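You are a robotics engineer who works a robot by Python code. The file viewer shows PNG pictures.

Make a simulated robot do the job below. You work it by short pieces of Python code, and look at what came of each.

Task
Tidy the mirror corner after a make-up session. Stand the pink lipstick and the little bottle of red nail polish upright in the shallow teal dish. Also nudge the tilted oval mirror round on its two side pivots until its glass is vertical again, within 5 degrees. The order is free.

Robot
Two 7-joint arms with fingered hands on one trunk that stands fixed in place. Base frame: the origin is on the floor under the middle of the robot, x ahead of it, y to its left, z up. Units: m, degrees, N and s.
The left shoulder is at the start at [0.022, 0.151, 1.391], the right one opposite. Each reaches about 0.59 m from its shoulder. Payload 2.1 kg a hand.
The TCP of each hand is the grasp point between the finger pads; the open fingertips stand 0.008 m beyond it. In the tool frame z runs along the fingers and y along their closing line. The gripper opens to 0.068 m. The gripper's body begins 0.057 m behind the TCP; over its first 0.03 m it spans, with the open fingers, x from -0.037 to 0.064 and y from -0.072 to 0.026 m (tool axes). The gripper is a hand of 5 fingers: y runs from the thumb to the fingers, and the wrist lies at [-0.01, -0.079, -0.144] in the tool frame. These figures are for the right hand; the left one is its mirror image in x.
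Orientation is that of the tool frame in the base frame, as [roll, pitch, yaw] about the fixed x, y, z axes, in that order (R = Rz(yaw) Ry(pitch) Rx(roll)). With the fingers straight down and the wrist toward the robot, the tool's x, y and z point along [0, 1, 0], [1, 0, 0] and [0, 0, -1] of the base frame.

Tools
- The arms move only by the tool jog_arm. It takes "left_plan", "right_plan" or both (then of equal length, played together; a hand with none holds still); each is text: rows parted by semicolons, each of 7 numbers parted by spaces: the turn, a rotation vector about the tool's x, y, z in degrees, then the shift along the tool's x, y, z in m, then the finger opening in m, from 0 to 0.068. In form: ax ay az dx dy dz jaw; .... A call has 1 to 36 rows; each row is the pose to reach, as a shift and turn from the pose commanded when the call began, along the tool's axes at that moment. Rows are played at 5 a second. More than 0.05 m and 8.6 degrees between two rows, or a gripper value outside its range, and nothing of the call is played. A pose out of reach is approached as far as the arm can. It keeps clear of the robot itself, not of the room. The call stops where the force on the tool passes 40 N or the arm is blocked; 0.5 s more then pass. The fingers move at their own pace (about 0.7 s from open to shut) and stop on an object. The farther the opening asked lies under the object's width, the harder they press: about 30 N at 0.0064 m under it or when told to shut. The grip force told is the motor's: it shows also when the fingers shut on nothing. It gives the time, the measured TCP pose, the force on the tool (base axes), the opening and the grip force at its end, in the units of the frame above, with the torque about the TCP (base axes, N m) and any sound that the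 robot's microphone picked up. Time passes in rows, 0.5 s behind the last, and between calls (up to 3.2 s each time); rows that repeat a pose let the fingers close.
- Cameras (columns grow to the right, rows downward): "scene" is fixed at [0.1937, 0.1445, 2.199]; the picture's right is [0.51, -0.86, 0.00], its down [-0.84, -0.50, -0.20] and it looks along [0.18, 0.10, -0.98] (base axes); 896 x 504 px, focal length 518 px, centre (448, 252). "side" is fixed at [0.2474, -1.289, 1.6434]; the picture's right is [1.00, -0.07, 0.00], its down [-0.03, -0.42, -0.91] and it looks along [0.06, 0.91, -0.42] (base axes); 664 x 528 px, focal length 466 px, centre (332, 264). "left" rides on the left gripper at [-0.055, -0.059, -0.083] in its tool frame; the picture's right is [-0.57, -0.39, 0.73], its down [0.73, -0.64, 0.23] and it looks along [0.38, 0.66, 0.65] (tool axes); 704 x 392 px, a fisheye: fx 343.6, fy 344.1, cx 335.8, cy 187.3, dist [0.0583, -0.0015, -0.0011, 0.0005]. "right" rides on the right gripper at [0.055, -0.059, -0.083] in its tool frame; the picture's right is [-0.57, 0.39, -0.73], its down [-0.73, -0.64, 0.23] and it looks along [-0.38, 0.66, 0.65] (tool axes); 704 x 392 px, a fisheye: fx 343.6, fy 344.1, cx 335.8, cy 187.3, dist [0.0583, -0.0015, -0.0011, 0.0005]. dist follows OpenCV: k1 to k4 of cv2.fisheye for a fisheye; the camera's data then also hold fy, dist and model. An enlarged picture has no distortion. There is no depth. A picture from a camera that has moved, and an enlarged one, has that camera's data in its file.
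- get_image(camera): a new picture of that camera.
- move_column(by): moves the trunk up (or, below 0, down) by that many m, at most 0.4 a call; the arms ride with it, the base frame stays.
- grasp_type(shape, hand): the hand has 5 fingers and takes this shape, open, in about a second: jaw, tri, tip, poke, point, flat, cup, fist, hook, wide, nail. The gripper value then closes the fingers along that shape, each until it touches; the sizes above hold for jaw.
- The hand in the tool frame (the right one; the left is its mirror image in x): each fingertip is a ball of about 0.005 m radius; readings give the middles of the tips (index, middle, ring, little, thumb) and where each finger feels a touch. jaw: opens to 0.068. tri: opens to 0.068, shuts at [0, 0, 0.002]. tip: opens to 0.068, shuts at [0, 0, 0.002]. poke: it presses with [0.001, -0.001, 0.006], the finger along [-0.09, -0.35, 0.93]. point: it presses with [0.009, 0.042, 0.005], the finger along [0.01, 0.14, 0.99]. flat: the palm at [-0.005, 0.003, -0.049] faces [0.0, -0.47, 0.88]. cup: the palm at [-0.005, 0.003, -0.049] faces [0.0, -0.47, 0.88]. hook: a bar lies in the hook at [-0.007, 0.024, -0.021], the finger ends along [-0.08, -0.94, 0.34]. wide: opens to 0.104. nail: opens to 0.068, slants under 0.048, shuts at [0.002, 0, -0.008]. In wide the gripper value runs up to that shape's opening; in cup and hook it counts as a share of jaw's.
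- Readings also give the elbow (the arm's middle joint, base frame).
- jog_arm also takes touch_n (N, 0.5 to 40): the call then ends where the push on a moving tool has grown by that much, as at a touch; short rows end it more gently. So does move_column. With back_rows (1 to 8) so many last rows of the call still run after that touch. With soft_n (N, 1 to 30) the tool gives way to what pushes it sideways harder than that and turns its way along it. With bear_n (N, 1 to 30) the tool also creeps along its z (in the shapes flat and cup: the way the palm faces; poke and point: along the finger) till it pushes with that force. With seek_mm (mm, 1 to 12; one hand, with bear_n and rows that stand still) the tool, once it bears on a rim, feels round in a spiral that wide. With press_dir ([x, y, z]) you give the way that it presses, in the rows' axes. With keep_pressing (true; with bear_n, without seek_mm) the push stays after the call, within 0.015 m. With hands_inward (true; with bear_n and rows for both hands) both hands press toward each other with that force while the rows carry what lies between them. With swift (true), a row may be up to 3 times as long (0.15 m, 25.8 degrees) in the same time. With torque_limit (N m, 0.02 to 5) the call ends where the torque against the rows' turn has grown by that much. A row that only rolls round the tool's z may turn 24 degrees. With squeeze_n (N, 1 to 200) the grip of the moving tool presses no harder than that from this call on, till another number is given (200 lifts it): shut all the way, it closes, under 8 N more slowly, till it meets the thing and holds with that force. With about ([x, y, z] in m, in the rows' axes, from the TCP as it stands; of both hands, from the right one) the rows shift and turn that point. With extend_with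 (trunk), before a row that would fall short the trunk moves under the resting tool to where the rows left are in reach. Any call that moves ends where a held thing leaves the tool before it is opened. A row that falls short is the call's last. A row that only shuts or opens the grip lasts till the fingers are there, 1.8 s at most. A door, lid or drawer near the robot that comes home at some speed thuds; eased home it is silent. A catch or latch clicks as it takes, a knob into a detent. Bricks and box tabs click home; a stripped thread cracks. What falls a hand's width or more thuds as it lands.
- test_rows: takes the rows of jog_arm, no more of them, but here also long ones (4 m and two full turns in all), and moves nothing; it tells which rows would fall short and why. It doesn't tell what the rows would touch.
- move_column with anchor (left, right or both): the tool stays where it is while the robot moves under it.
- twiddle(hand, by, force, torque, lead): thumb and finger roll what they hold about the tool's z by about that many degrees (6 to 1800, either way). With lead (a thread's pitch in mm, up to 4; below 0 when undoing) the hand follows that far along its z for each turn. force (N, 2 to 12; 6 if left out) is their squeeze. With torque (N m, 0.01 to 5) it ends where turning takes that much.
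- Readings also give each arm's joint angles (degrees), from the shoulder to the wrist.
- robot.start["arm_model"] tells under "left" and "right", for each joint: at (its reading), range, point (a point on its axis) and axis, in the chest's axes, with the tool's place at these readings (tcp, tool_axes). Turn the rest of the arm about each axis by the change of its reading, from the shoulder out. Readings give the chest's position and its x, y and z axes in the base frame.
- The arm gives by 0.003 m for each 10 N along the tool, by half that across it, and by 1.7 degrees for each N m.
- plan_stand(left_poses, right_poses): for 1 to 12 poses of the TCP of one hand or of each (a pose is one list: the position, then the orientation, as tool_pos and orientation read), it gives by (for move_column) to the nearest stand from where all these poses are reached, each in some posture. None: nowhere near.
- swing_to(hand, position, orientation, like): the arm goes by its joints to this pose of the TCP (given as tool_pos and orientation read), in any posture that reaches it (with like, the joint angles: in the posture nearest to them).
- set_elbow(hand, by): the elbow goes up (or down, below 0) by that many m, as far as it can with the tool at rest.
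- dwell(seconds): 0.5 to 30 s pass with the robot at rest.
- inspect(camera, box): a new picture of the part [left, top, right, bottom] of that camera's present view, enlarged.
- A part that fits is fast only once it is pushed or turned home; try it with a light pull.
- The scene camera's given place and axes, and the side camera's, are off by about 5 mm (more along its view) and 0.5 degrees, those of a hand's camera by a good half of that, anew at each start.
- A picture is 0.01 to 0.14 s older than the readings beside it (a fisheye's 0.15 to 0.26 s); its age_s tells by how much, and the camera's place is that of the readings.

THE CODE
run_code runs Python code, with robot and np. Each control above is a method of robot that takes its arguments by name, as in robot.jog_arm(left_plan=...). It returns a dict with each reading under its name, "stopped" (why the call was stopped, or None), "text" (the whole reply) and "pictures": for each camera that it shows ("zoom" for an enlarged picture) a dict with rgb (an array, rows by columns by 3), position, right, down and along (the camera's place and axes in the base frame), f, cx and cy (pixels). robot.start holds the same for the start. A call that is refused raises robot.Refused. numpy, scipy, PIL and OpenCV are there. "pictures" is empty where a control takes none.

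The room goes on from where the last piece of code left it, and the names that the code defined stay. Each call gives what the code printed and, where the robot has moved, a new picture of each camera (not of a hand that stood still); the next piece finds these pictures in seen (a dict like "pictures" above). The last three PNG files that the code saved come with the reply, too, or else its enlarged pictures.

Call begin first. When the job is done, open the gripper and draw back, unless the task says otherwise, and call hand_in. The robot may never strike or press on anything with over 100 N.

Request:
begin()

```text
The code runs in /workdir/runs/start0.
t: 0.0
left_tool_pos: [0.2884, 0.2223, 1.5637]
left_orientation: [180.0, 0.0, 90.1]
left_ft_force: [0.0, 0.4, 0.4]
left_wrist_torque: [0.02, 0.01, -0.03]
left_width: 0.0676
left_grip_force: 0.0
left_shape: jaw
left_fingertips: [[-0.0043, 0.0383, 0.002], [0.0072, 0.0391, 0.0027], [0.0179, 0.0389, 0.0], [0.0275, 0.0369, -0.0117], [0.0001, -0.0393, 0.0]]
left_joint angles: [-5.2, 141.9, 44.2, 69.9, 126.8, -92.0, 17.8]
left_elbow: [0.0596, 0.2715, 1.5706]
right_tool_pos: [0.3808, -0.0905, 1.5505]
right_orientation: [-179.8, 0.1, 90.1]
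right_ft_force: [0.6, 0.3, 0.6]
right_wrist_torque: [0.01, -0.03, 0.02]
right_width: 0.0677
right_grip_force: 0.2
right_shape: jaw
right_fingertips: [[0.0041, 0.038, 0.0014], [-0.0071, 0.0396, 0.0031], [-0.0178, 0.0393, -0.0002], [-0.0272, 0.0373, -0.0113], [-0.0006, -0.0388, 0.0008]]
right_joint angles: [135.8, 11.9, -81.6, 39.5, -92.7, 102.5, -152.2]
right_elbow: [0.1757, -0.1732, 1.5484]
trunk travel left (down, up): [-0.63, 0.274]
chest position: [0.007, 0.0008, 1.3905]
chest axes: [[0.9999, -0.0002, -0.0135], [0.0002, 1.0, -0.0009], [0.0135, 0.0009, 0.9999]]
at 0 s; pictures: scene, right, left, side
```

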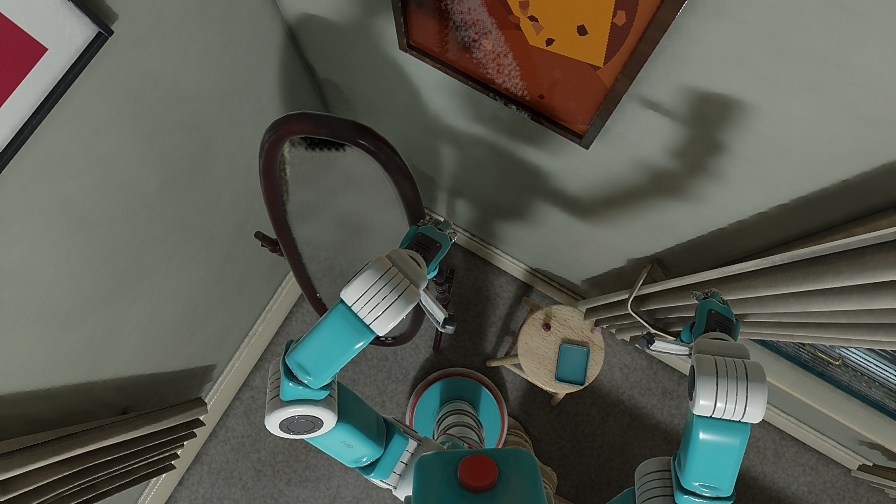

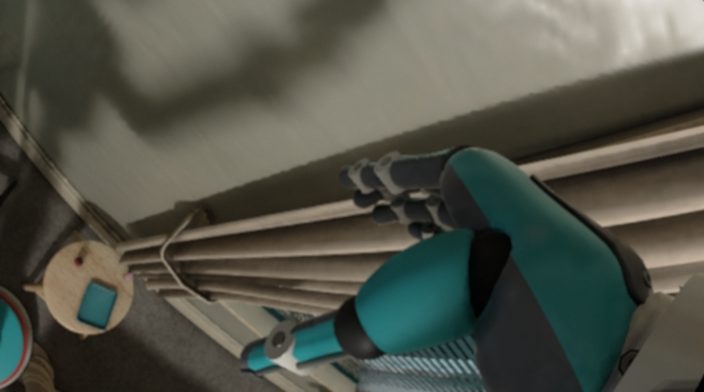

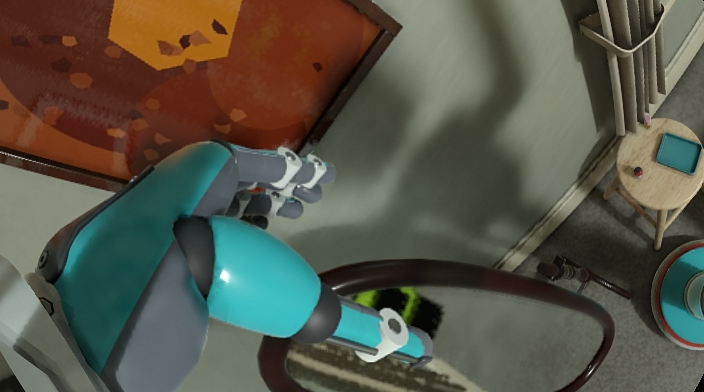

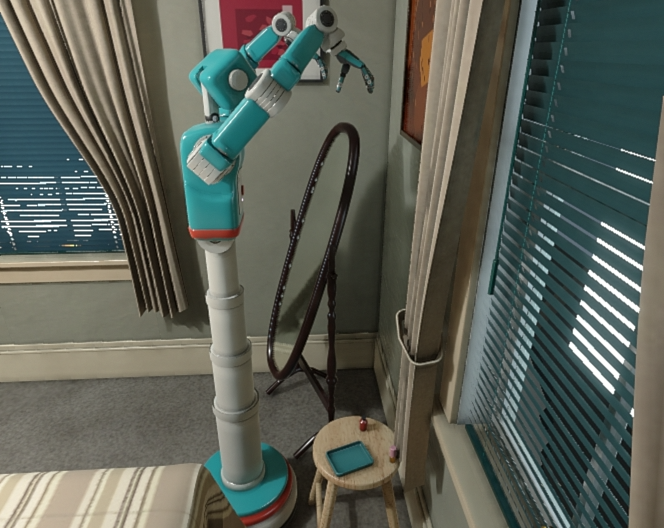

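```python
import numpy as np, json
from PIL import Image
print({k:(v if k not in('pictures','text') else None) for k,v in robot.start.items()})
for k,p in robot.start['pictures'].items():
    print(k,{a:b for a,b in p.items() if a!='rgb'})
r=robot.inspect(camera='scene',box=[500,285,640,405]); z1=r['pictures']['zoom']; print({a:b for a,b in z1.items() if a!='rgb'}, z1['rgb'].shape)
r=robot.inspect(camera='side',box=[300,400,420,500]); z2=r['pictures']['zoom']; print({a:b for a,b in z2.items() if a!='rgb'}, z2['rgb'].shape)
r=robot.inspect(camera='left',box=[604,100,704,220]); z3=r['pictures']['zoom']; print({a:b for a,b in z3.items() if a!='rgb'}, z3['rgb'].shape)
```

```text
{'stopped': None, 'text': None, 't': 0.0, 'left_tool_pos': [0.2884, 0.2223, 1.5637], 'left_orientation': [180.0, 0.0, 90.1], 'left_ft_force': [0.0, 0.4, 0.4], 'left_wrist_torque': [0.02, 0.01, -0.03], 'left_width': 0.0676, 'left_grip_force': 0.0, 'left_shape': 'jaw', 'left_fingertips': [[-0.0043, 0.0383, 0.002], [0.0072, 0.0391, 0.0027], [0.0179, 0.0389, 0.0], [0.0275, 0.0369, -0.0117], [0.0001, -0.0393, 0.0]], 'left_joint angles': [-5.2, 141.9, 44.2, 69.9, 126.8, -92.0, 17.8], 'left_elbow': [0.0596, 0.2715, 1.5706], 'right_tool_pos': [0.3808, -0.0905, 1.5505], 'right_orientation': [-179.8, 0.1, 90.1], 'right_ft_force': [0.6, 0.3, 0.6], 'right_wrist_torque': [0.01, -0.03, 0.02], 'right_width': 0.0677, 'right_grip_force': 0.2, 'right_shape': 'jaw', 'right_fingertips': [[0.0041, 0.038, 0.0014], [-0.0071, 0.0396, 0.0031], [-0.0178, 0.0393, -0.0002], [-0.0272, 0.0373, -0.0113], [-0.0006, -0.0388, 0.0008]], 'right_joint angles': [135.8, 11.9, -81.6, 39.5, -92.7, 102.5, -152.2], 'right_elbow': [0.1757, -0.1732, 1.5484], 'trunk travel left (down, up)': [-0.63, 0.274], 'chest position': [0.007, 0.0008, 1.3905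], 'chest axes': [[0.9999, -0.0002, -0.0135], [0.0002, 1.0, -0.0009], [0.0135, 0.0009, 0.9999]], 'pictures': None, 'arm_model': {'left': {'at': [-5.24, 141.88, 44.24, 69.86, 126.82, -92.01, 17.78], 'range': [[-66.0, 170.0], [-23.0, 147.0], [-147.0, 147.0], [2.0, 144.0], [-164.0, 164.0], [-115.0, 115.0], [-172.0, 172.0]], 'point': [[0.0155, 0.0904, 0.0003], [0.0155, 0.1496, 0.0004], [0.0201, 0.19, 0.0517], [0.0498, 0.2703, 0.1809], [0.0919, 0.2702, 0.2359], [0.1919, 0.2286, 0.32], [0.2257, 0.2287, 0.2766]], 'axis': [[0.0, -1.0, -0.0009], [0.9961, 0.0001, -0.0882], [-0.0694, -0.6166, -0.7842], [0.656, 0.5641, -0.5015], [-0.7295, 0.3033, -0.613], [-0.2381, -0.9528, -0.1882], [-0.6152, -0.0019, 0.7883]], 'slides': [False, False, False, False, False, False, False], 'tcp': [0.2736, 0.219, 0.1775], 'tool_axes': [[-0.0028, 1.0, 0.0003], [0.9999, 0.0028, 0.0169], [0.0169, 0.0003, -0.9999]]}, 'right': {'at': [135.8, 11.94, -81.61, 39.47, -92.73, 102.5, -152.18], 'range': [[-66.0, 170.0], [-23.0, 147.0], [-147.0, 147.0], [2.0, 144.0], [-164.0, 164.0], [-115.0, 115.0], [-172.0, 172.0]], 'point': [[0.0156, -0.093, 0.0001], [0.0156, -0.1521, 0.0001], [0.0601, -0.1657, 0.0462], [0.165, -0.1729, 0.16], [0.2106, -0.1659, 0.2117], [0.2858, -0.1035, 0.3079], [0.3196, -0.1035, 0.2645]], 'axis': [[0.0, -1.0, -0.0009], [0.7191, 0.0007, -0.6949], [0.6798, -0.2075, 0.7034], [-0.7324, -0.1434, 0.6656], [0.5485, 0.4549, 0.7016], [-0.368, 0.8848, -0.2859], [0.6143, 0.0005, -0.7891]], 'slides': [False, False, False, False, False, False, False], 'tcp': [0.3673, -0.0935, 0.1654], 'tool_axes': [[0.0002, 1.0, 0.0008], [0.9999, -0.0003, 0.0157], [0.0157, 0.0008, -0.9999]]}}}
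scene {'position': array([0.1937, 0.1445, 2.199 ]), 'right': array([ 0.5101, -0.8601,  0.    ]), 'down': array([-0.842 , -0.4994, -0.2041]), 'along': array([ 0.1756,  0.1041, -0.9789]), 'f': 517.9, 'cx': 448.0, 'cy': 252.0, 'age_s': 0.038}
right {'position': array([ 0.3224, -0.0358,  1.6327]), 'right': array([ 0.3868, -0.5653,  0.7285]), 'down': array([-0.6397, -0.7336, -0.2296]), 'along': array([ 0.6642, -0.3771, -0.6454]), 'f': 343.6, 'cx': 335.8, 'cy': 187.3, 'fy': 344.1, 'dist': array([ 0.0583, -0.0015, -0.0011,  0.0005]), 'model': 'fisheye', 'age_s': 0.24}
left {'position': array([0.2292, 0.1663, 1.6458]), 'right': array([-0.3854, -0.5683, -0.727 ]), 'down': array([-0.6432,  0.7304, -0.2299]), 'along': array([ 0.6616,  0.379 , -0.647 ]), 'f': 343.6, 'cx': 335.8, 'cy': 187.3, 'fy': 344.1, 'dist': array([ 0.0583, -0.0015, -0.0011,  0.0005]), 'model': 'fisheye', 'age_s': 0.2}
side {'position': array([ 0.2474, -1.289 ,  1.6434]), 'right': array([ 0.9974, -0.0715,  0.    ]), 'down': array([-0.0299, -0.4172, -0.9083]), 'along': array([ 0.0649,  0.906 , -0.4183]), 'f': 465.7, 'cx': 332.0, 'cy': 264.0, 'age_s': 0.042}
{'position': array([0.1937, 0.1445, 2.199 ]), 'right': array([ 0.5101, -0.8601,  0.    ]), 'down': array([-0.842 , -0.4994, -0.2041]), 'along': array([ 0.1756,  0.1041, -0.9789]), 'f': 2175.3, 'cx': -64.4, 'cy': -138.6, 'age_s': 0.038} (504, 896, 3)
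{'position': array([ 0.2474, -1.289 ,  1.6434]), 'right': array([ 0.9974, -0.0715,  0.    ]), 'down': array([-0.0299, -0.4172, -0.9083]), 'along': array([ 0.0649,  0.906 , -0.4183]), 'f': 2459.1, 'cx': 184.2, 'cy': -718.1, 'age_s': 0.042} (528, 664, 3)
{'position': array([0.2292, 0.1663, 1.6458]), 'right': array([-0.3854, -0.5683, -0.727 ]), 'down': array([-0.6432,  0.7304, -0.2299]), 'along': array([ 0.6616,  0.379 , -0.647 ]), 'f': 995.4, 'cx': -940.3, 'cy': 475.3, 'age_s': 0.2} (704, 704, 3)
at 0 s; pictures: 002_zoom.png, 003_zoom.png, 004_zoom.png
```

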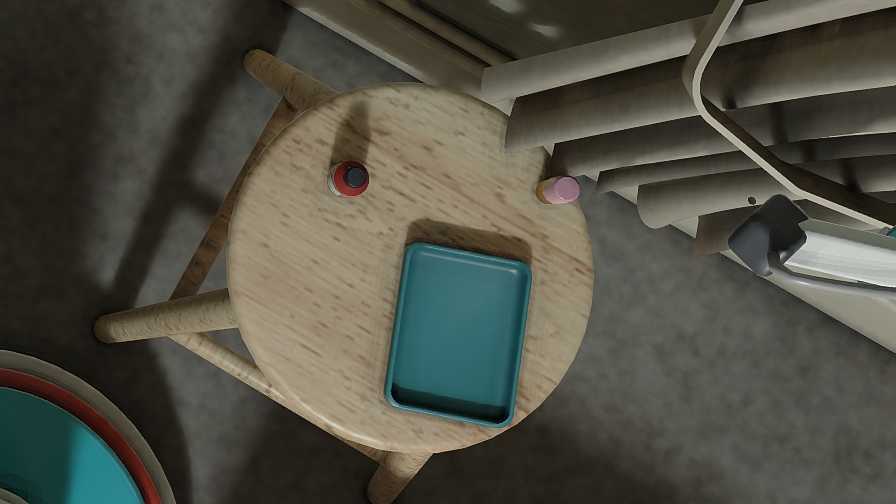

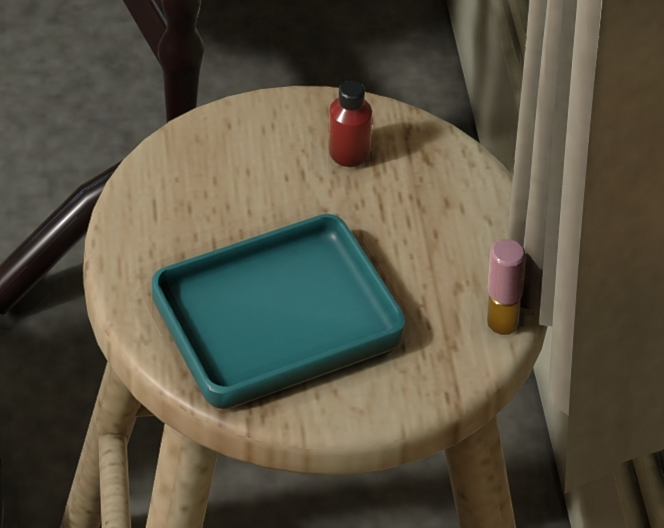

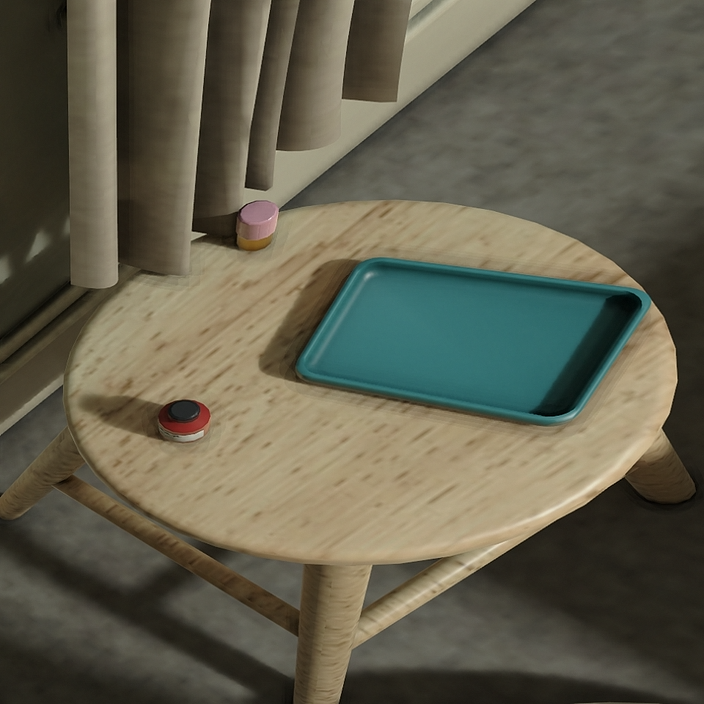

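```python
import cv2
def ray(p,u,v):
    if p.get('model')=='fisheye':
        K=np.array([[p['f'],0,p['cx']],[0,p['fy'],p['cy']],[0,0,1.]])
        x,y=cv2.fisheye.undistortPoints(np.array([[[u,v]]],float),K,np.array(p['dist'],float))[0,0]
    else:
        x=(u-p['cx'])/p['f']; y=(v-p['cy'])/p['f']
    d=x*np.array(p['right'])+y*np.array(p['down'])+np.array(p['along'])
    return np.array(p['position'],float), d/np.linalg.norm(d)
def tri(*obs):
    A=np.zeros((3,3));b=np.zeros(3);rs=[]
    for p,u,v in obs:
        o,d=ray(p,u,v);M=np.eye(3)-np.outer(d,d);A+=M;b+=M@o;rs.append((o,d))
    X=np.linalg.solve(A,b)
    return X,[round(float(np.linalg.norm(np.cross(X-o,d))),4) for o,d in rs]
def onz(p,u,v,z):
    o,d=ray(p,u,v);return o+d*(z-o[2])/d[2]
def proj(p,X):
    X=np.array(X,float)-np.array(p['position'])
    c=np.array([X@np.array(p['right']),X@np.array(p['down']),X@np.array(p['along'])])
    if p.get('model')=='fisheye':
        r=np.hypot(c[0],c[1]);th=np.arctan2(r,c[2]);k=p['dist']
        td=th*(1+k[0]*th**2+k[1]*th**4+k[2]*th**6+k[3]*th**8)
        return np.array([p['cx']+p['f']*td*c[0]/r,p['cy']+p['fy']*td*c[1]/r])
    return np.array([p['cx']+p['f']*c[0]/c[2],p['cy']+p['f']*c[1]/c[2]])
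np.set_printoptions(precision=4,suppress=True)
print('polish top',tri((z1,355,176),(z2,352,88),(z3,184,409)))
print('lip top',tri((z1,566,189),(z2,507,247),(z3,259,211)))
print('dish c1',tri((z1,412,245),(z2,333,216),(z3,299,374)))
print('dish c2',tri((z1,529,266),(z2,403,325),(z3,367,260)))
print('dish c3',tri((z1,510,424),(z2,217,398),(z3,647,295)))
print('dish c4',tri((z1,387,402),(z2,155,275),(z3,568,420)))
r=robot.inspect(camera='scene',box=[230,90,480,370]); m1=r['pictures']['zoom']
r=robot.inspect(camera='side',box=[230,110,400,470]); m2=r['pictures']['zoom']
r=robot.inspect(camera='left',box=[240,220,660,392]); m3=r['pictures']['zoom']
```

```text
polish top (array([ 0.4436, -0.0786,  0.5093]), [0.0051, 0.0012, 0.004])
lip top (array([ 0.5171, -0.2216,  0.5147]), [0.0047, 0.0015, 0.0032])
dish c1 (array([ 0.4241, -0.1464,  0.4695]), [0.0067, 0.0016, 0.0052])
dish c2 (array([ 0.4561, -0.2335,  0.4696]), [0.0066, 0.0028, 0.0039])
dish c3 (array([ 0.3421, -0.2762,  0.4679]), [0.0072, 0.0032, 0.0042])
dish c4 (array([ 0.3097, -0.1877,  0.4724]), [0.0051, 0.0012, 0.0039])
at 0 s; pictures: 005_zoom.png, 006_zoom.png, 007_zoom.png
```

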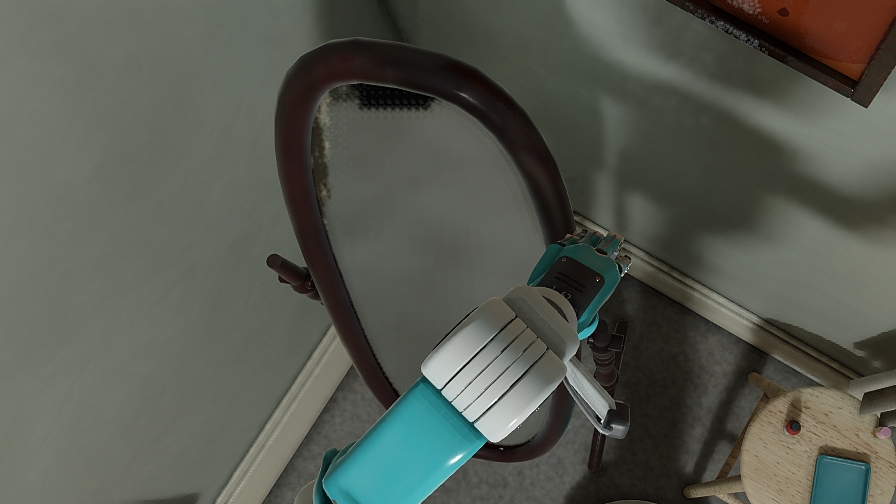

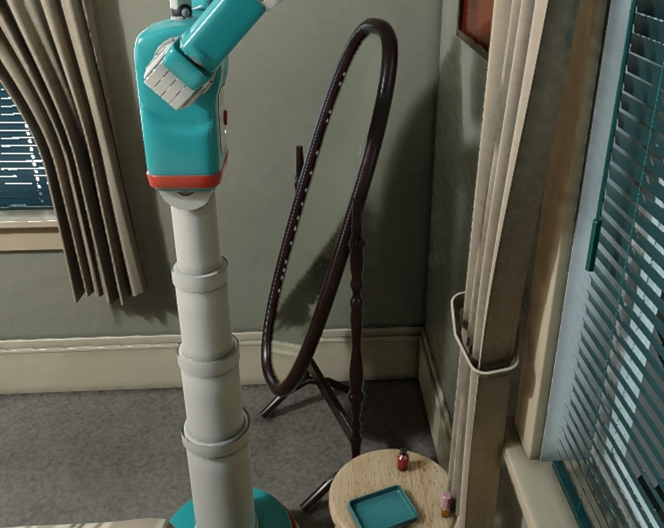

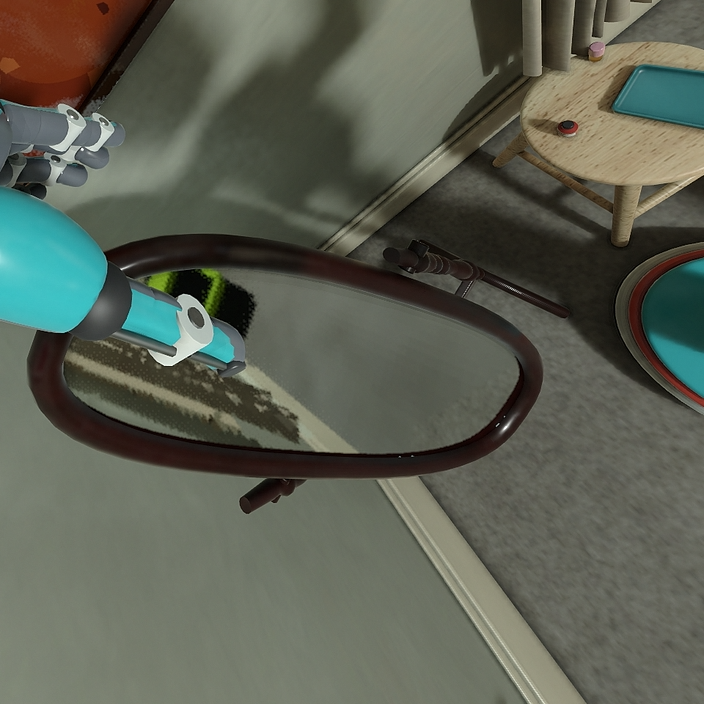

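```python
print('far post',tri((m1,273,260),(m2,299,148),(m3,246,505)))
print('near post',tri((m2,357,200),(m3,391,254)))
print('near post',tri((m1,600,327),(m3,391,254)))
print('near foot',tri((m1,594,470),(m2,303,507),(m3,568,314)))
from scipy.spatial.transform import Rotation as Rot
for pitch in [0,20,40,60,80]:
    R=Rot.from_euler('y',-pitch,degrees=True)*Rot.from_euler('xyz',[180,0,90],degrees=True)
    e=list(R.as_euler('xyz',degrees=True))
    try:
        r=robot.plan_stand(right_poses=[[0.517,-0.222,0.50]+e,[0.444,-0.079,0.49]+e,[0.38,-0.21,0.50]+e])
        print(pitch,np.round(e,1),R.as_matrix()[:,2],r['text'])
    except Exception as ex: print(pitch,ex)
r=robot.inspect(camera='side',box=[260,110,380,260]); m4=r['pictures']['zoom']
r=robot.inspect(camera='side',box=[250,250,370,460]); m5=r['pictures']['zoom']
r=robot.inspect(camera='side',box=[370,290,480,480]); m6=r['pictures']['zoom']
```

```text
far post (array([0.2114, 0.6851, 0.9963]), [0.0031, 0.0027, 0.0058])
near post (array([0.3564, 0.2674, 0.9948]), [0.0027, 0.0027])
near post (array([0.3614, 0.2706, 0.9627]), [0.0023, 0.0023])
near foot (array([0.1933, 0.2067, 0.0428]), [0.0066, 0.0013, 0.0079])
0 [180.   0.  90.] [ 0. -0. -1.] by: -0.6
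20 [160.   0.  90.] [ 0.342   0.     -0.9397] by: -0.6
40 [140.   0.  90.] [ 0.6428  0.     -0.766 ] by: -0.6
60 [120.  -0.  90.] [ 0.866  0.    -0.5  ] by: -0.6
80 [100.   0.  90.] [ 0.9848  0.     -0.1736] by: None
at 0 s; pictures: scene, side, 013_zoom.png, 014_zoom.png, 015_zoom.png
```

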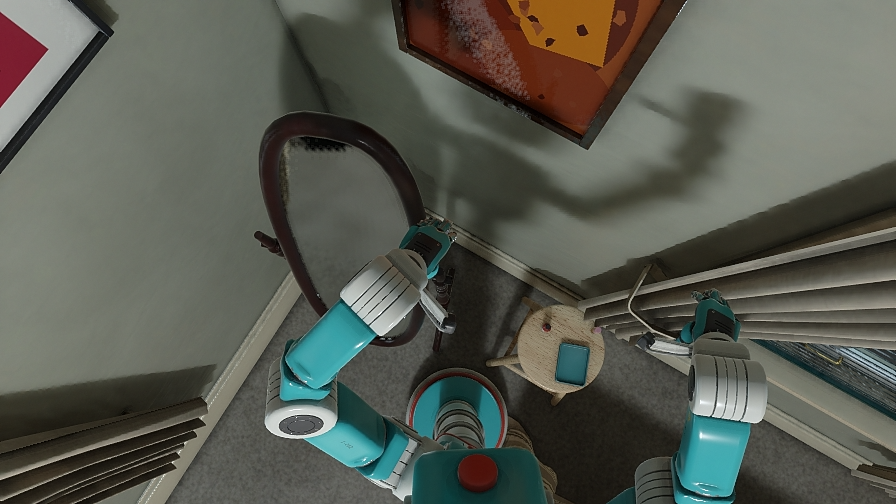

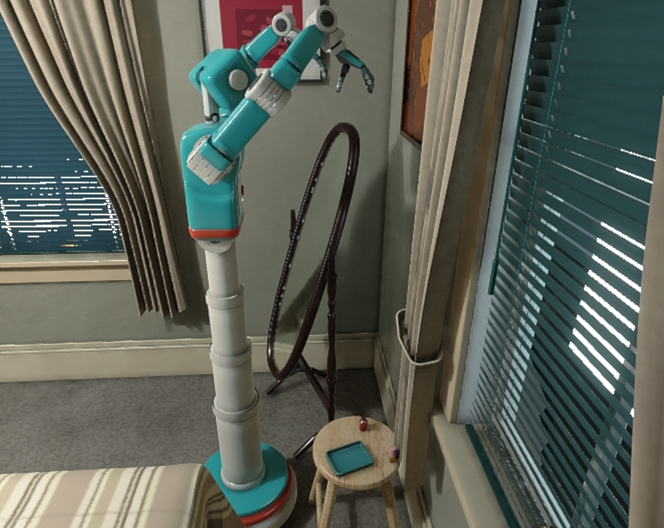

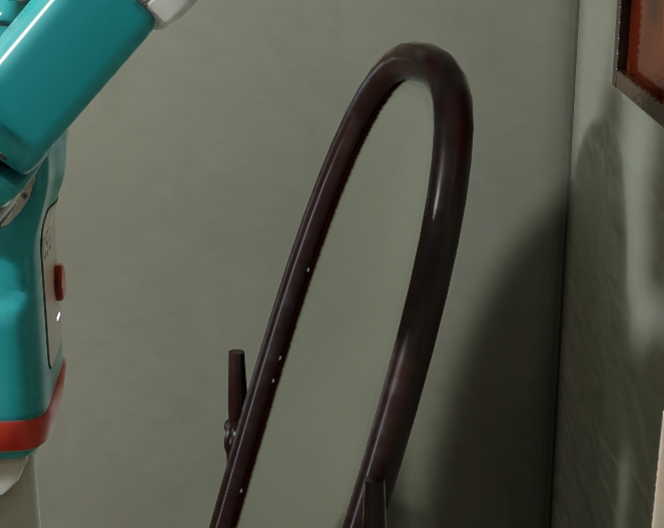

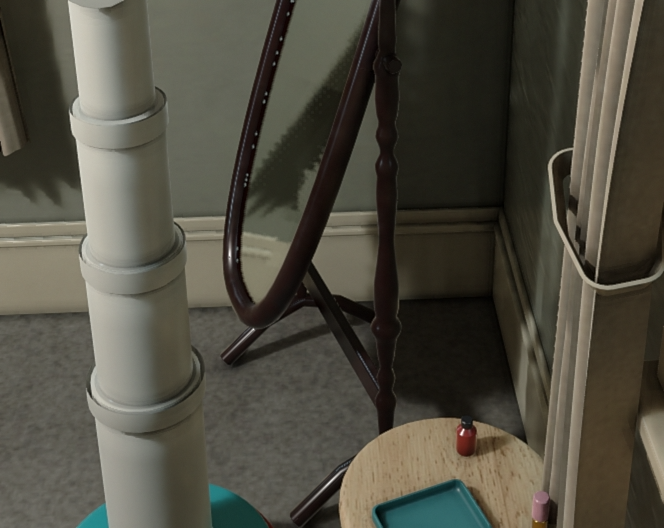

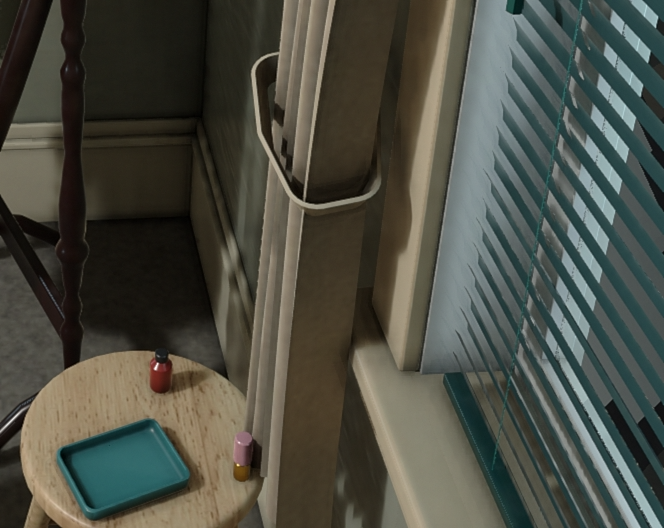

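```python
from scipy.optimize import least_squares
P1=[(370,60),(320,72),(295,115),(297,180),(315,255),(345,325),(385,392),(430,70),(490,105),(540,170),(560,225),(505,452),(545,440),(562,410)]
P2=[(375,25),(355,42),(335,85),(310,160),(290,230),(275,290),(266,345),(270,375),(283,389),(300,365),(325,305),(345,240),(370,160),(385,100),(390,50)]
P3=[(47,360),(60,410),(120,448),(200,461),(300,465),(400,464),(470,450),(515,415),(533,375),(515,335),(460,305),(380,280),(280,258),(190,252),(130,262)]
def frame(q,n=720):
    cx,cy,cz,yaw,tilt,a,b,e=q
    ax=np.array([-np.sin(yaw),np.cos(yaw),0]); back=np.array([np.cos(yaw),np.sin(yaw),0])
    up=np.array([0,0,1])*np.cos(tilt)+back*np.sin(tilt)
    t=np.linspace(0,2*np.pi,n,endpoint=False)
    s=lambda v:np.sign(v)*np.abs(v)**(2/e)
    return np.array([cx,cy,cz])+np.outer(a*s(np.cos(t)),ax)+np.outer(b*s(np.sin(t)),up)
def projN(p,X):
    X=X-p['position'];c=np.stack([X@p['right'],X@p['down'],X@p['along']],1)
    if p.get('model')=='fisheye':
        r=np.hypot(c[:,0],c[:,1]);th=np.arctan2(r,c[:,2]);k=p['dist']
        td=th*(1+k[0]*th**2+k[1]*th**4+k[2]*th**6+k[3]*th**8)
        return np.stack([p['cx']+p['f']*td*c[:,0]/r,p['cy']+p['fy']*td*c[:,1]/r],1)
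    return np.stack([p['cx']+p['f']*c[:,0]/c[:,2],p['cy']+p['f']*c[:,1]/c[:,2]],1)
def dpoly(pts,poly):
    A=poly;B=np.roll(poly,-1,0);out=[]
    for p in np.array(pts,float):
        t=np.clip(((p-A)*(B-A)).sum(1)/(((B-A)**2).sum(1)+1e-12),0,1)
        out.append(np.linalg.norm(A+t[:,None]*(B-A)-p,axis=1).min())
    return np.array(out)
def res(q,data): 
    F=frame(q); return np.concatenate([dpoly(P,projN(p,F)) for p,P in data])
s=least_squares(res,[0.285,0.477,0.85,0.34,0.3,0.19,0.55,2.2],args=([(m1,P1),(m2,P2),(m3,P3)],))
q0=s.x;print(q0,np.degrees(q0[3:5]),np.round(s.fun,1))
F=frame(q0);print('top',F[180],'bottom',F[540],'near',F[360])
o,d=ray(m5,393,65);print('knob',o+d*(0.255-o[1])/d[1])
# curtain
print('curtain bottom corner',tri((z1,484,68),(z3,76,284)))
print('curtain bottom corner2',tri((z1,506,150),(z3,188,273)))
print('tieback',tri((z1,690,85),(m6,258,135)))
```

```text
[0.2691 0.4629 0.8681 0.42   0.3261 0.1663 0.5294 2.7292] [24.0631 18.6834] [2.  0.6 2.9 3.6 0.1 0.  3.1 0.7 0.1 4.2 5.4 4.7 2.5 0.4 2.3 3.6 4.  3.5
 3.  2.5 1.2 0.3 1.7 1.9 1.3 1.8 0.  1.5 2.  3.4 2.3 7.6 3.7 0.9 0.5 0.8
 2.2 3.  0.1 0.8 1.4 2.5 2.4 3. ]
top [0.424  0.5321 1.3696] bottom [0.1143 0.3938 0.3666] near [0.3369 0.3111 0.8681]
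knob [0.3664 0.255  0.8819]
curtain bottom corner (array([ 0.591 , -0.144 ,  0.4151]), [0.0041, 0.0041])
curtain bottom corner2 (array([ 0.542 , -0.1915,  0.4075]), [0.0041, 0.0041])
tieback (array([ 0.5302, -0.1758,  0.889 ]), [0.0116, 0.0116])
at 0 s; pictures: none, as the robot has not moved
```

```python
from scipy.spatial.transform import Slerp
last=dict(robot.start)
def upd(r):
    for k,v in r.items():
        if k not in('pictures',): last[k]=v
    return r
def pose(h):
    return np.array(last[h+'_tool_pos'],float), Rot.from_euler('xyz',last[h+'_orientation'],degrees=True)
def RZY(z,y):
    z=np.array(z,float);z/=np.linalg.norm(z);y=np.array(y,float);y-=z*(y@z);y/=np.linalg.norm(y)
    return Rot.from_matrix(np.stack([np.cross(y,z),y,z],1))
def rows_for(h,wps,step=0.03,astep=6,jaw=None):
    # wps: list of (pos,Rot,jaw)
    p0,R0=pose(h);rows=[];pp,Rp=p0,R0
    for p,R,j in wps:
        p=np.array(p,float); R=Rp if R is None else R
        n=int(max(1,np.ceil(np.linalg.norm(p-pp)/step-1e-6),np.ceil(np.degrees((Rp.inv()*R).magnitude())/astep-1e-6)))
        sl=Slerp([0,1],Rot.concatenate([Rp,R]))
        for i in range(1,n+1):
            t=i/n;pi=pp+(p-pp)*t;Ri=sl(t)
            rows.append(list((R0.inv()*Ri).as_rotvec(degrees=True))+list(R0.inv().apply(pi-p0))+[j])
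        pp,Rp=p,R
    return rows
def txt(rows): return '; '.join(' '.join('%.5f'%v for v in r) for r in rows)
def show(r,h):
    print('t',r.get('t'),'stopped',r.get('stopped'))
    for k in ['tool_pos','orientation','ft_force','wrist_torque','width','grip_force','joint angles','elbow']:
        print(' ',k,r.get(h+'_'+k),end=';')
    print()
    ex=[l for l in r['text'].split('\n') if not l.startswith(('left_','right_','t:','chest axes')) or ('touch' in l)]
    print('  ',' | '.join(ex))
def go(h,wps,step=0.03,astep=6,hold=0,**kw):
    rows=rows_for(h,wps,step,astep);rows+= [rows[-1]]*hold
    assert len(rows)<=36,len(rows)
    r=upd(robot.jog_arm(**{h+'_plan':txt(rows)},**kw));show(r,h);return r
def test(h,wps,step=0.04,astep=8):
    rows=rows_for(h,wps,step,astep)
    r=robot.test_rows(**{h+'_plan':txt(rows)});print(len(rows),r['text']);return r
AM=robot.start['arm_model']
def fk(h,qdeg,chest=None):
    m=AM[h];pts=[np.array(p,float) for p in m['point']]+[np.array(m['tcp'],float)];axs=[np.array(a,float) for a in m['axis']]
    T=np.array(m['tool_axes'],float).T
    for i in range(7):
        R=Rot.from_rotvec(axs[i]/np.linalg.norm(axs[i])*np.radians(qdeg[i]-m['at'][i])).as_matrix();o=pts[i].copy()
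        for k in range(i+1,8): pts[k]=o+R@(pts[k]-o)
        for k in range(i+1,7): axs[k]=R@axs[k]
        T=R@T
    C=np.array(last['chest axes']).T;c=np.array(last['chest position'] if chest is None else chest)
    return np.array([c+C@p for p in pts]),C@T
print(fk('left',last['left_joint angles']))
S=robot.start['pictures']
for uv in [(430,222),(500,265),(570,303)]: print('wall foot',onz(S['scene'],*uv,0.0))
for uv in [(300,295),(250,370),(200,445)]: print('left wall foot',onz(S['scene'],*uv,0.0))
Rl=RZY([0,0.94,-0.34],[1,0,0])
test('left',[([0.36,0.22,1.42],RZY([0,0.6,-0.8],[1,0,0]),0.068),([0.42,0.28,1.30],Rl,0.068)])
```

```text
(array([[0.0225, 0.0912, 1.3905],
       [0.0225, 0.1504, 1.3906],
       [0.0278, 0.1908, 1.4418],
       [0.0592, 0.2712, 1.5705],
       [0.102 , 0.2711, 1.6249],
       [0.2032, 0.2295, 1.7077],
       [0.2364, 0.2296, 1.6638],
       [0.283 , 0.2199, 1.5641]]), array([[-0.0032,  1.    ,  0.0035],
       [ 1.    ,  0.0032,  0.0003],
       [ 0.0003,  0.0035, -1.    ]]))
wall foot [0.6636 0.515  0.    ]
wall foot [0.6533 0.1561 0.    ]
wall foot [ 0.6622 -0.1806  0.    ]
left wall foot [0.1052 0.8256 0.    ]
left wall foot [-0.2594  0.8289  0.    ]
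left wall foot [-0.6035  0.8321  0.    ]
10 every row is in reach
left fingertips at the last pose, as now bent (base frame): [[0.456, 0.279, 1.295], [0.457, 0.283, 1.305], [0.457, 0.284, 1.317], [0.455, 0.276, 1.33], [0.379, 0.279, 1.299]]
at 0 s; pictures: scene, side
```

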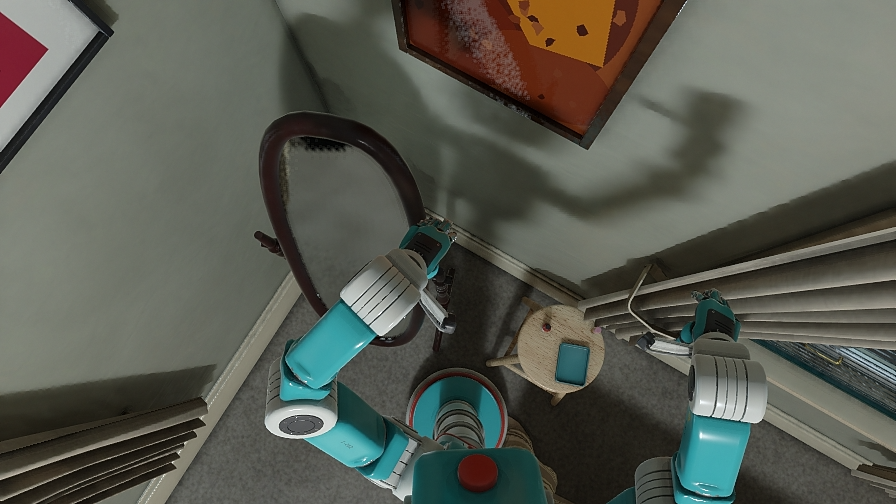

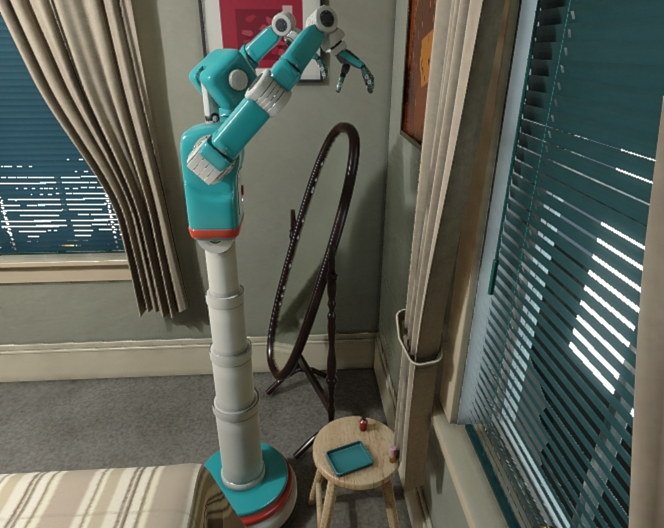

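```python
r=go('left',[([0.35,0.22,1.43],RZY([0,0.6,-0.8],[1,0,0]),0.068),([0.41,0.26,1.31],Rl,0.068)],step=0.025,astep=5)
```

```text
t 4.1 stopped None
  tool_pos [0.4073, 0.2571, 1.3084];  orientation [-179.8, -70.1, 90.0];  ft_force [0.2, -0.9, 0.0];  wrist_torque [0.0, 0.04, -0.01];  width 0.0676;  grip_force 0.0;  joint angles [-61.3, 146.9, 45.4, 102.7, 41.4, -95.2, 46.5];  elbow [0.1993, 0.254, 1.4648];
   left joints allow a turn about the tool's z of: [60.0, -10.0] | trunk travel left (down, up): [-0.63, 0.274] | chest position: [0.008, 0.0012, 1.3904]
at 4 s; pictures: scene, left, side
```

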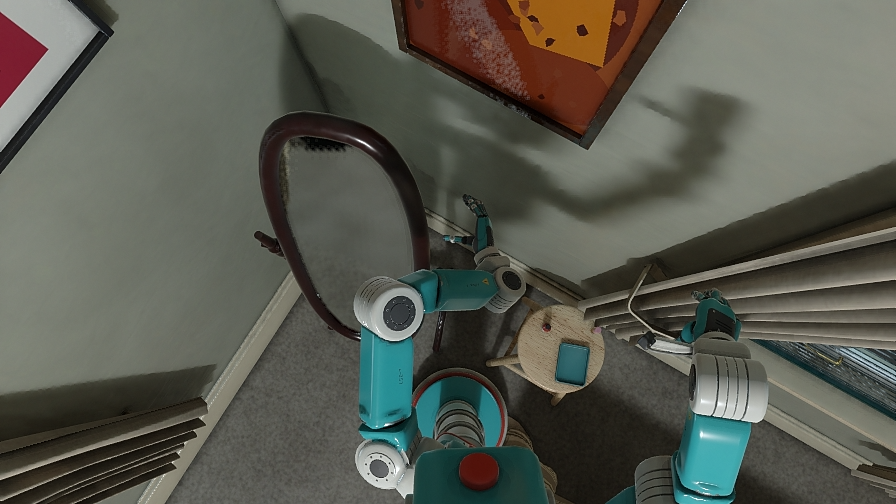

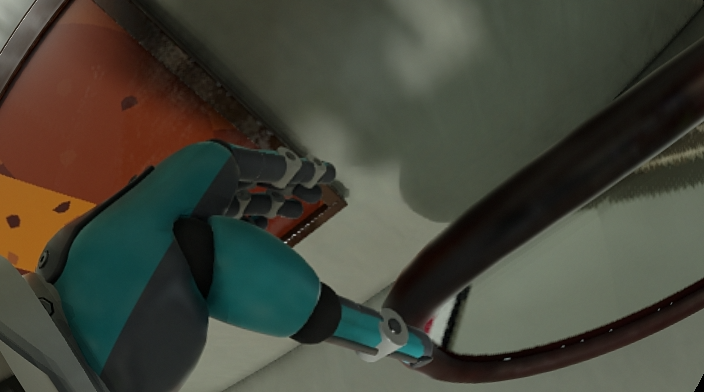

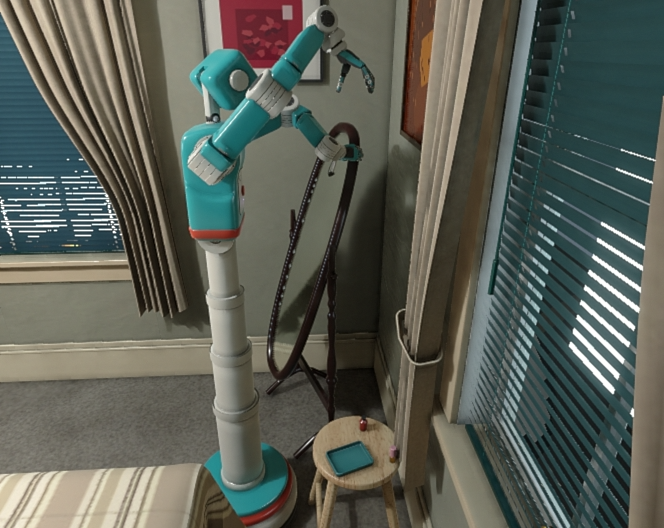

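```python
L1=seen['left']
r=robot.inspect(camera='scene',box=[240,100,470,360]); m7=r['pictures']['zoom']
r=robot.inspect(camera='side',box=[290,220,360,300]); m8=r['pictures']['zoom']
im=(np.clip((L1['rgb']/255.)**0.55,0,1)*255).astype(np.uint8)
Image.fromarray(im).resize((1408,784),Image.LANCZOS).save('a.png')
Image.fromarray((np.clip((m7['rgb']/255.)**0.6,0,1)*255).astype(np.uint8)).save('b.png')
Image.fromarray((np.clip((m8['rgb']/255.)**0.55,0,1)*255).astype(np.uint8)).save('c.png')
```

```text
at 4 s; pictures: a.png, b.png, c.png
```

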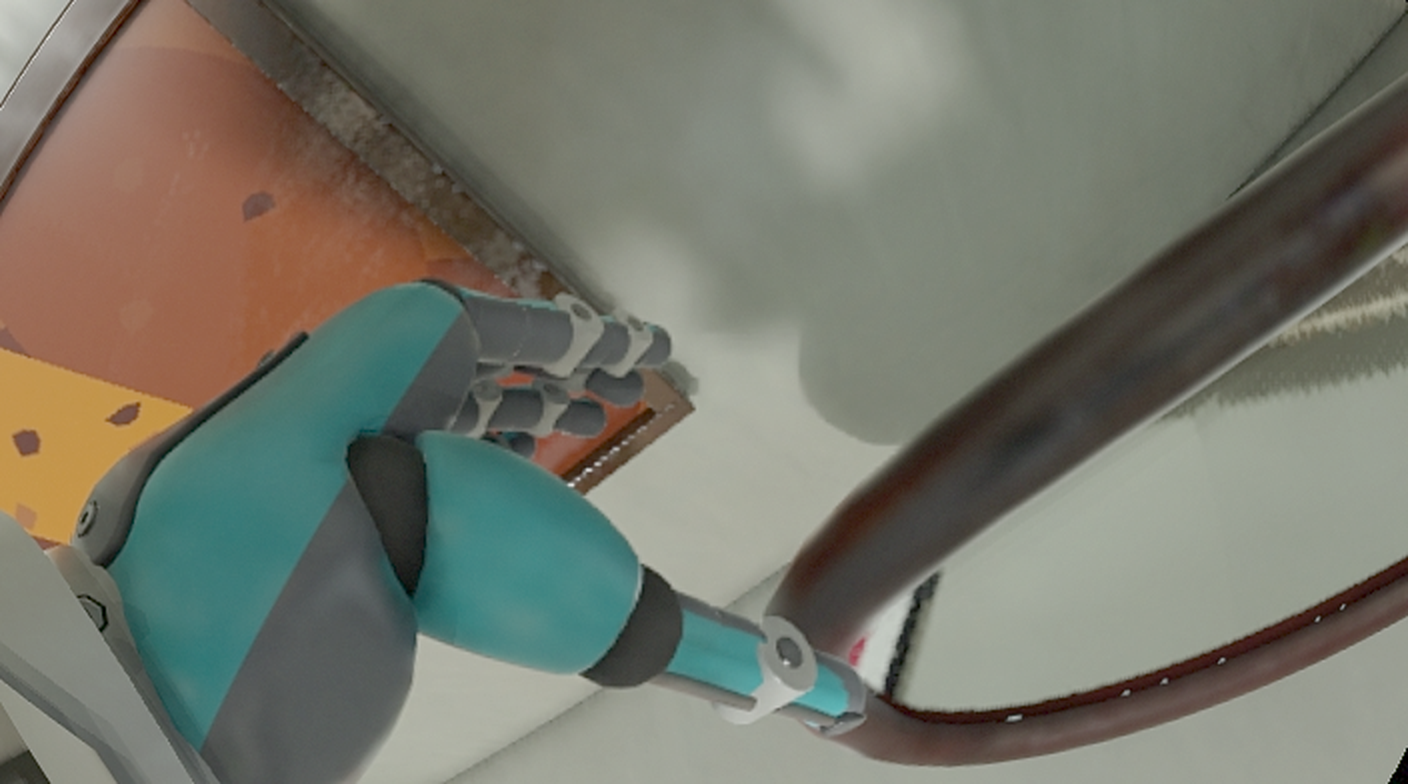

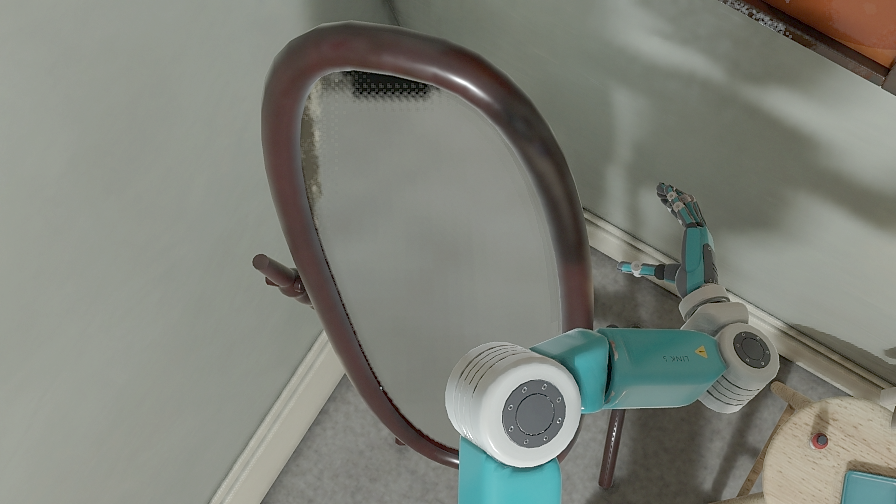

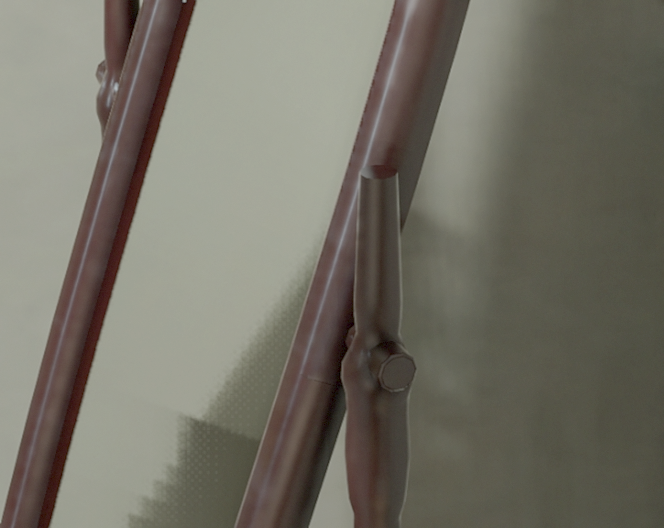

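```python
EL=[((u+.5)/2-.5,(v+.5)/2-.5) for u,v in [(1400,76),(1230,200),(1100,295),(980,385),(900,450),(830,520),(790,570),(1400,245),(1280,330),(1150,420),(1000,520),(920,580),(870,625),(880,760),(960,766),(1060,751),(1200,708),(1300,670),(1400,622)]]
E7=[(350,21),(300,35),(275,57),(263,95),(263,150),(277,210),(305,280),(335,350),(365,400),(400,440),(440,464),(410,29),(460,46),(510,78),(550,130),(578,190),(590,250),(594,320)]
E4=[(412,42),(385,53),(355,92),(325,160),(295,245),(265,335),(235,435),(210,525),(440,48),(465,75),(473,115),(468,190),(452,270),(430,365),(405,465)]
E5=[(275,5),(250,90),(232,170),(223,240),(226,290),(240,320),(257,328),(280,317),(305,275),(330,215),(355,140)]
E3=[(28,375),(45,422),(100,455),(200,474),(300,479),(400,476),(470,464),(520,430),(543,375),(520,325),(460,296),(380,267),(280,241),(190,234),(130,242)]
def rays(p,E): 
    rr=[ray(p,*e) for e in E]; return np.array([r[0] for r in rr]),np.array([r[1] for r in rr])
def frame2(q,n=1500):
    cx,cy,cz,yaw,tilt,a,b,e,e2=q[:9]
    ax=np.array([-np.sin(yaw),np.cos(yaw),0]); back=np.array([np.cos(yaw),np.sin(yaw),0])
    up=np.array([0,0,1])*np.cos(tilt)+back*np.sin(tilt)
    t=np.linspace(0,2*np.pi,n,endpoint=False)
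    s=lambda v,e:np.sign(v)*np.abs(v)**(2/e)
    return np.array([cx,cy,cz])+np.outer(a*s(np.cos(t),e),ax)+np.outer(b*s(np.sin(t),e2),up)
def raydist(O,D,F):
    out=[]
    for o,d in zip(O,D):
        V=F-o;V=V-np.outer(V@d,d);B=np.roll(V,-1,0)-V
        t=np.clip(-(V*B).sum(1)/((B*B).sum(1)+1e-14),0,1)
        out.append(np.linalg.norm(V+t[:,None]*B,axis=1).min())
    return np.array(out)
data=[(rays(L1,EL),3),(rays(m7,E7),1),(rays(m4,E4),1),(rays(m5,E5),1),(rays(m3,E3),1)]
def res2(q): 
    F=frame2(q,400);return np.concatenate([w*(raydist(O,D,F)-q[9]) for (O,D),w in data])
s=least_squares(res2,list(q0)+[q0[7],0.018]);q1=s.x
print(q1,np.degrees(q1[3:5]));print(np.round(s.fun*1000,1))
def overlay(p,F,name,g=0.6,col=(0,255,0)):
    im=np.ascontiguousarray((np.clip((p['rgb']/255.)**g,0,1)*255).astype(np.uint8))
    cv2.polylines(im,[np.round(projN(p,F)*16).astype(np.int32)],True,col,1,cv2.LINE_AA,4)
    Image.fromarray(im).save(name)
F=frame2(q1);overlay(L1,F,'a.png');overlay(m7,F,'b.png');overlay(m2,F,'c.png')
print('knob far',tri((m8,101,70),(m7,270,283)), 'post far',tri((m4,236,351),(m7,259,261)))
print('near post',tri((m8,379,172),(m3,391,254)))
o,d=ray(m8,397,373);print('knob',o+d*(0.24-o[1])/d[1])
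```

```text
[0.2712 0.4711 0.8551 0.3471 0.3171 0.169  0.5411 2.416  2.9918 0.0212] [19.8899 18.1692]
[ 2.1 -1.  -1.3 -0.3  0.1 -3.4 -4.7  1.9  1.1  1.1 -1.6 -0.9 -0.  -2.4
  2.9  1.1 -5.3 -1.7  1.3 -2.4 -0.7  1.9 -0.2 -1.4 -2.5 -4.8 -3.7 -6.4
 -5.5 -5.8 -3.6 -2.7  0.8  1.   3.4  3.4  5.7  2.5  2.1  0.1 -3.7 -5.8
 -4.2 -2.9 -3.   3.4  5.6  5.5  3.9  1.3  1.7  4.8 -3.   0.8  0.7 -0.4
 -1.5 -1.4 -1.2  1.  -0.9 -0.9 -2.  -1.1  9.1 10.   7.5  7.3  4.5  7.8
  7.9  3.2  7.2 -1.  -0.8 -2.2 -2.8 -2.1]
knob far (array([0.1986, 0.6998, 0.898 ]), [0.0005, 0.0005]) post far (array([0.2144, 0.6828, 1.0021]), [0.0008, 0.0008])
near post (array([0.3564, 0.2672, 0.9959]), [0.0029, 0.0029])
knob [0.3674 0.24   0.8865]
at 4 s; pictures: a.png, b.png, c.png
```

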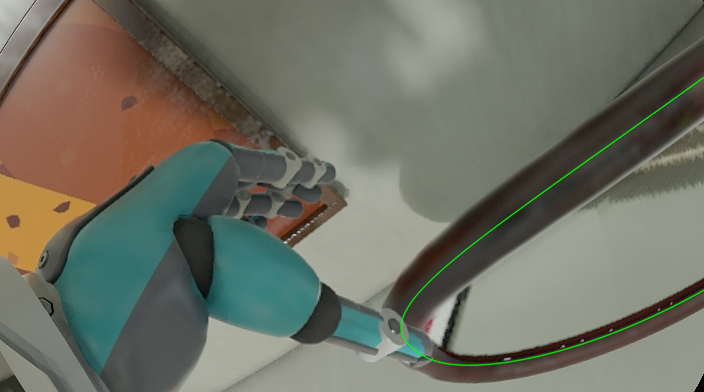

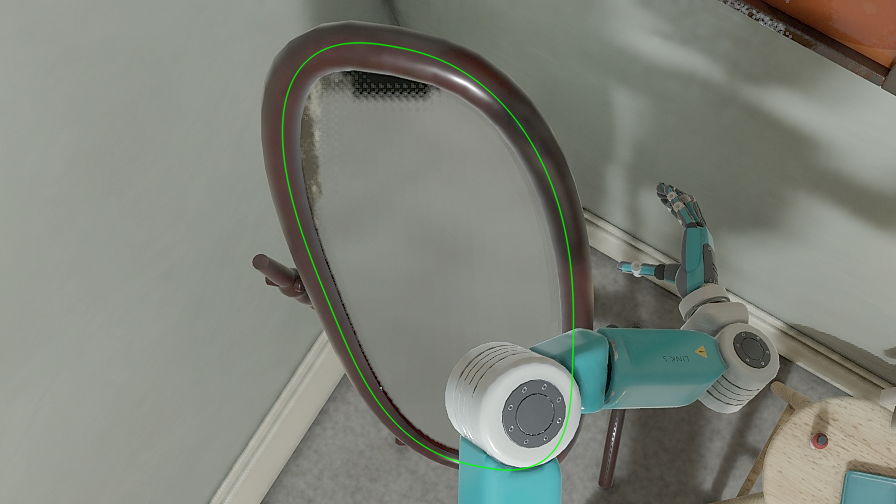

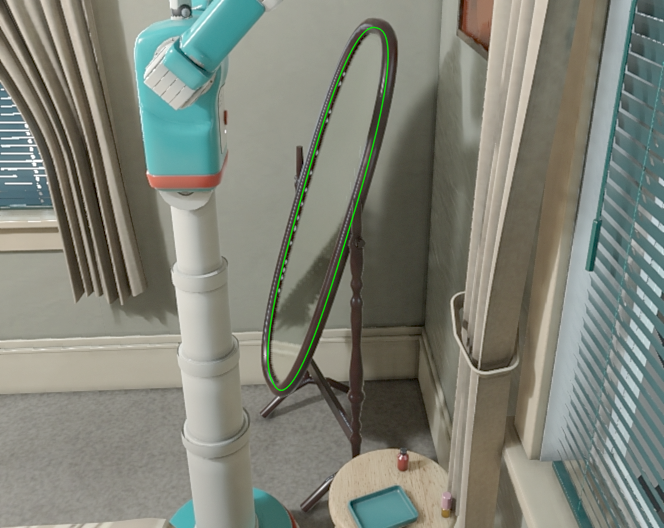

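```python
yaw=np.radians(19.6);AX=np.array([-np.sin(yaw),np.cos(yaw),0]);BK=np.array([np.cos(yaw),np.sin(yaw),0])
PIV=np.array([0.284,0.475,0.890]);tilt=q1[4]
UP=np.array([0,0,1])*np.cos(tilt)+BK*np.sin(tilt);NB=np.cross(AX,UP)
F=frame2(q1,1440);rel=F-PIV
print('offset of frame plane from pivot',(rel@NB).mean(),NB)
i=np.argmin(np.abs(rel@UP-0.36)+ (rel@AX>0)*9);G=F[i];tan=F[i-1]-F[i+1];tan/=np.linalg.norm(tan)
print(G,tan,(G-PIV)@AX)
zin=np.cross(tan,NB);zin*=np.sign(zin@AX);print('inward',zin)
b=np.radians(12)
zg=zin*np.cos(b)+NB*np.sin(b);Rg=RZY(zg,NB);print(Rg.as_matrix())
Pg=G+0.008*zg
def arc(P,R,deg):
    Q=Rot.from_rotvec(-AX*np.radians(deg));return PIV+Q.apply(P-PIV),Q*R
wps=[(Pg-0.07*zg,Rg,0.068),(Pg,Rg,0.068)]+[arc(Pg,Rg,d)+(0.068,) for d in (5,10,15,20,23)]
Pe,Re=arc(Pg,Rg,19)
wps+=[(Pe-0.07*Re.as_matrix()[:,2],Re,0.068)]
for w in wps:print(w[0])
test('left',wps)
```

```text
offset of frame plane from pivot -0.00179816983472903 [ 0.8951  0.3187 -0.3118]
[0.4343 0.3843 1.2323] [0.1905 0.3561 0.9148] -0.1358497468052929
inward [-0.4026  0.8782 -0.258 ]
[[ 0.1916  0.9592 -0.2077]
 [ 0.3565  0.1292  0.9253]
 [ 0.9144 -0.2514 -0.3172]]
[0.4472 0.3269 1.252 ]
[0.4326 0.3917 1.2298]
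[0.4043 0.3816 1.2383]
[0.3754 0.3713 1.2441]
[0.3462 0.3609 1.2472]
[0.3168 0.3505 1.2476]
[0.2992 0.3442 1.2466]
[0.3308 0.2855 1.2661]
12 left hand would fall short: row 2, 3, 4, 5 (row 2: joint 1, 2 at its end (1 is at the shoulder); short by 0.033 m and 5.0 degrees; another posture of the arm reaches the last pose; with extend_with the robot looks for a place from which the rows are in reach)
left fingertips at the last pose, as now bent (base frame): [[0.369, 0.293, 1.266], [0.369, 0.297, 1.276], [0.368, 0.296, 1.287], [0.366, 0.287, 1.3], [0.293, 0.282, 1.264]]
at 4 s; pictures: scene, side
```

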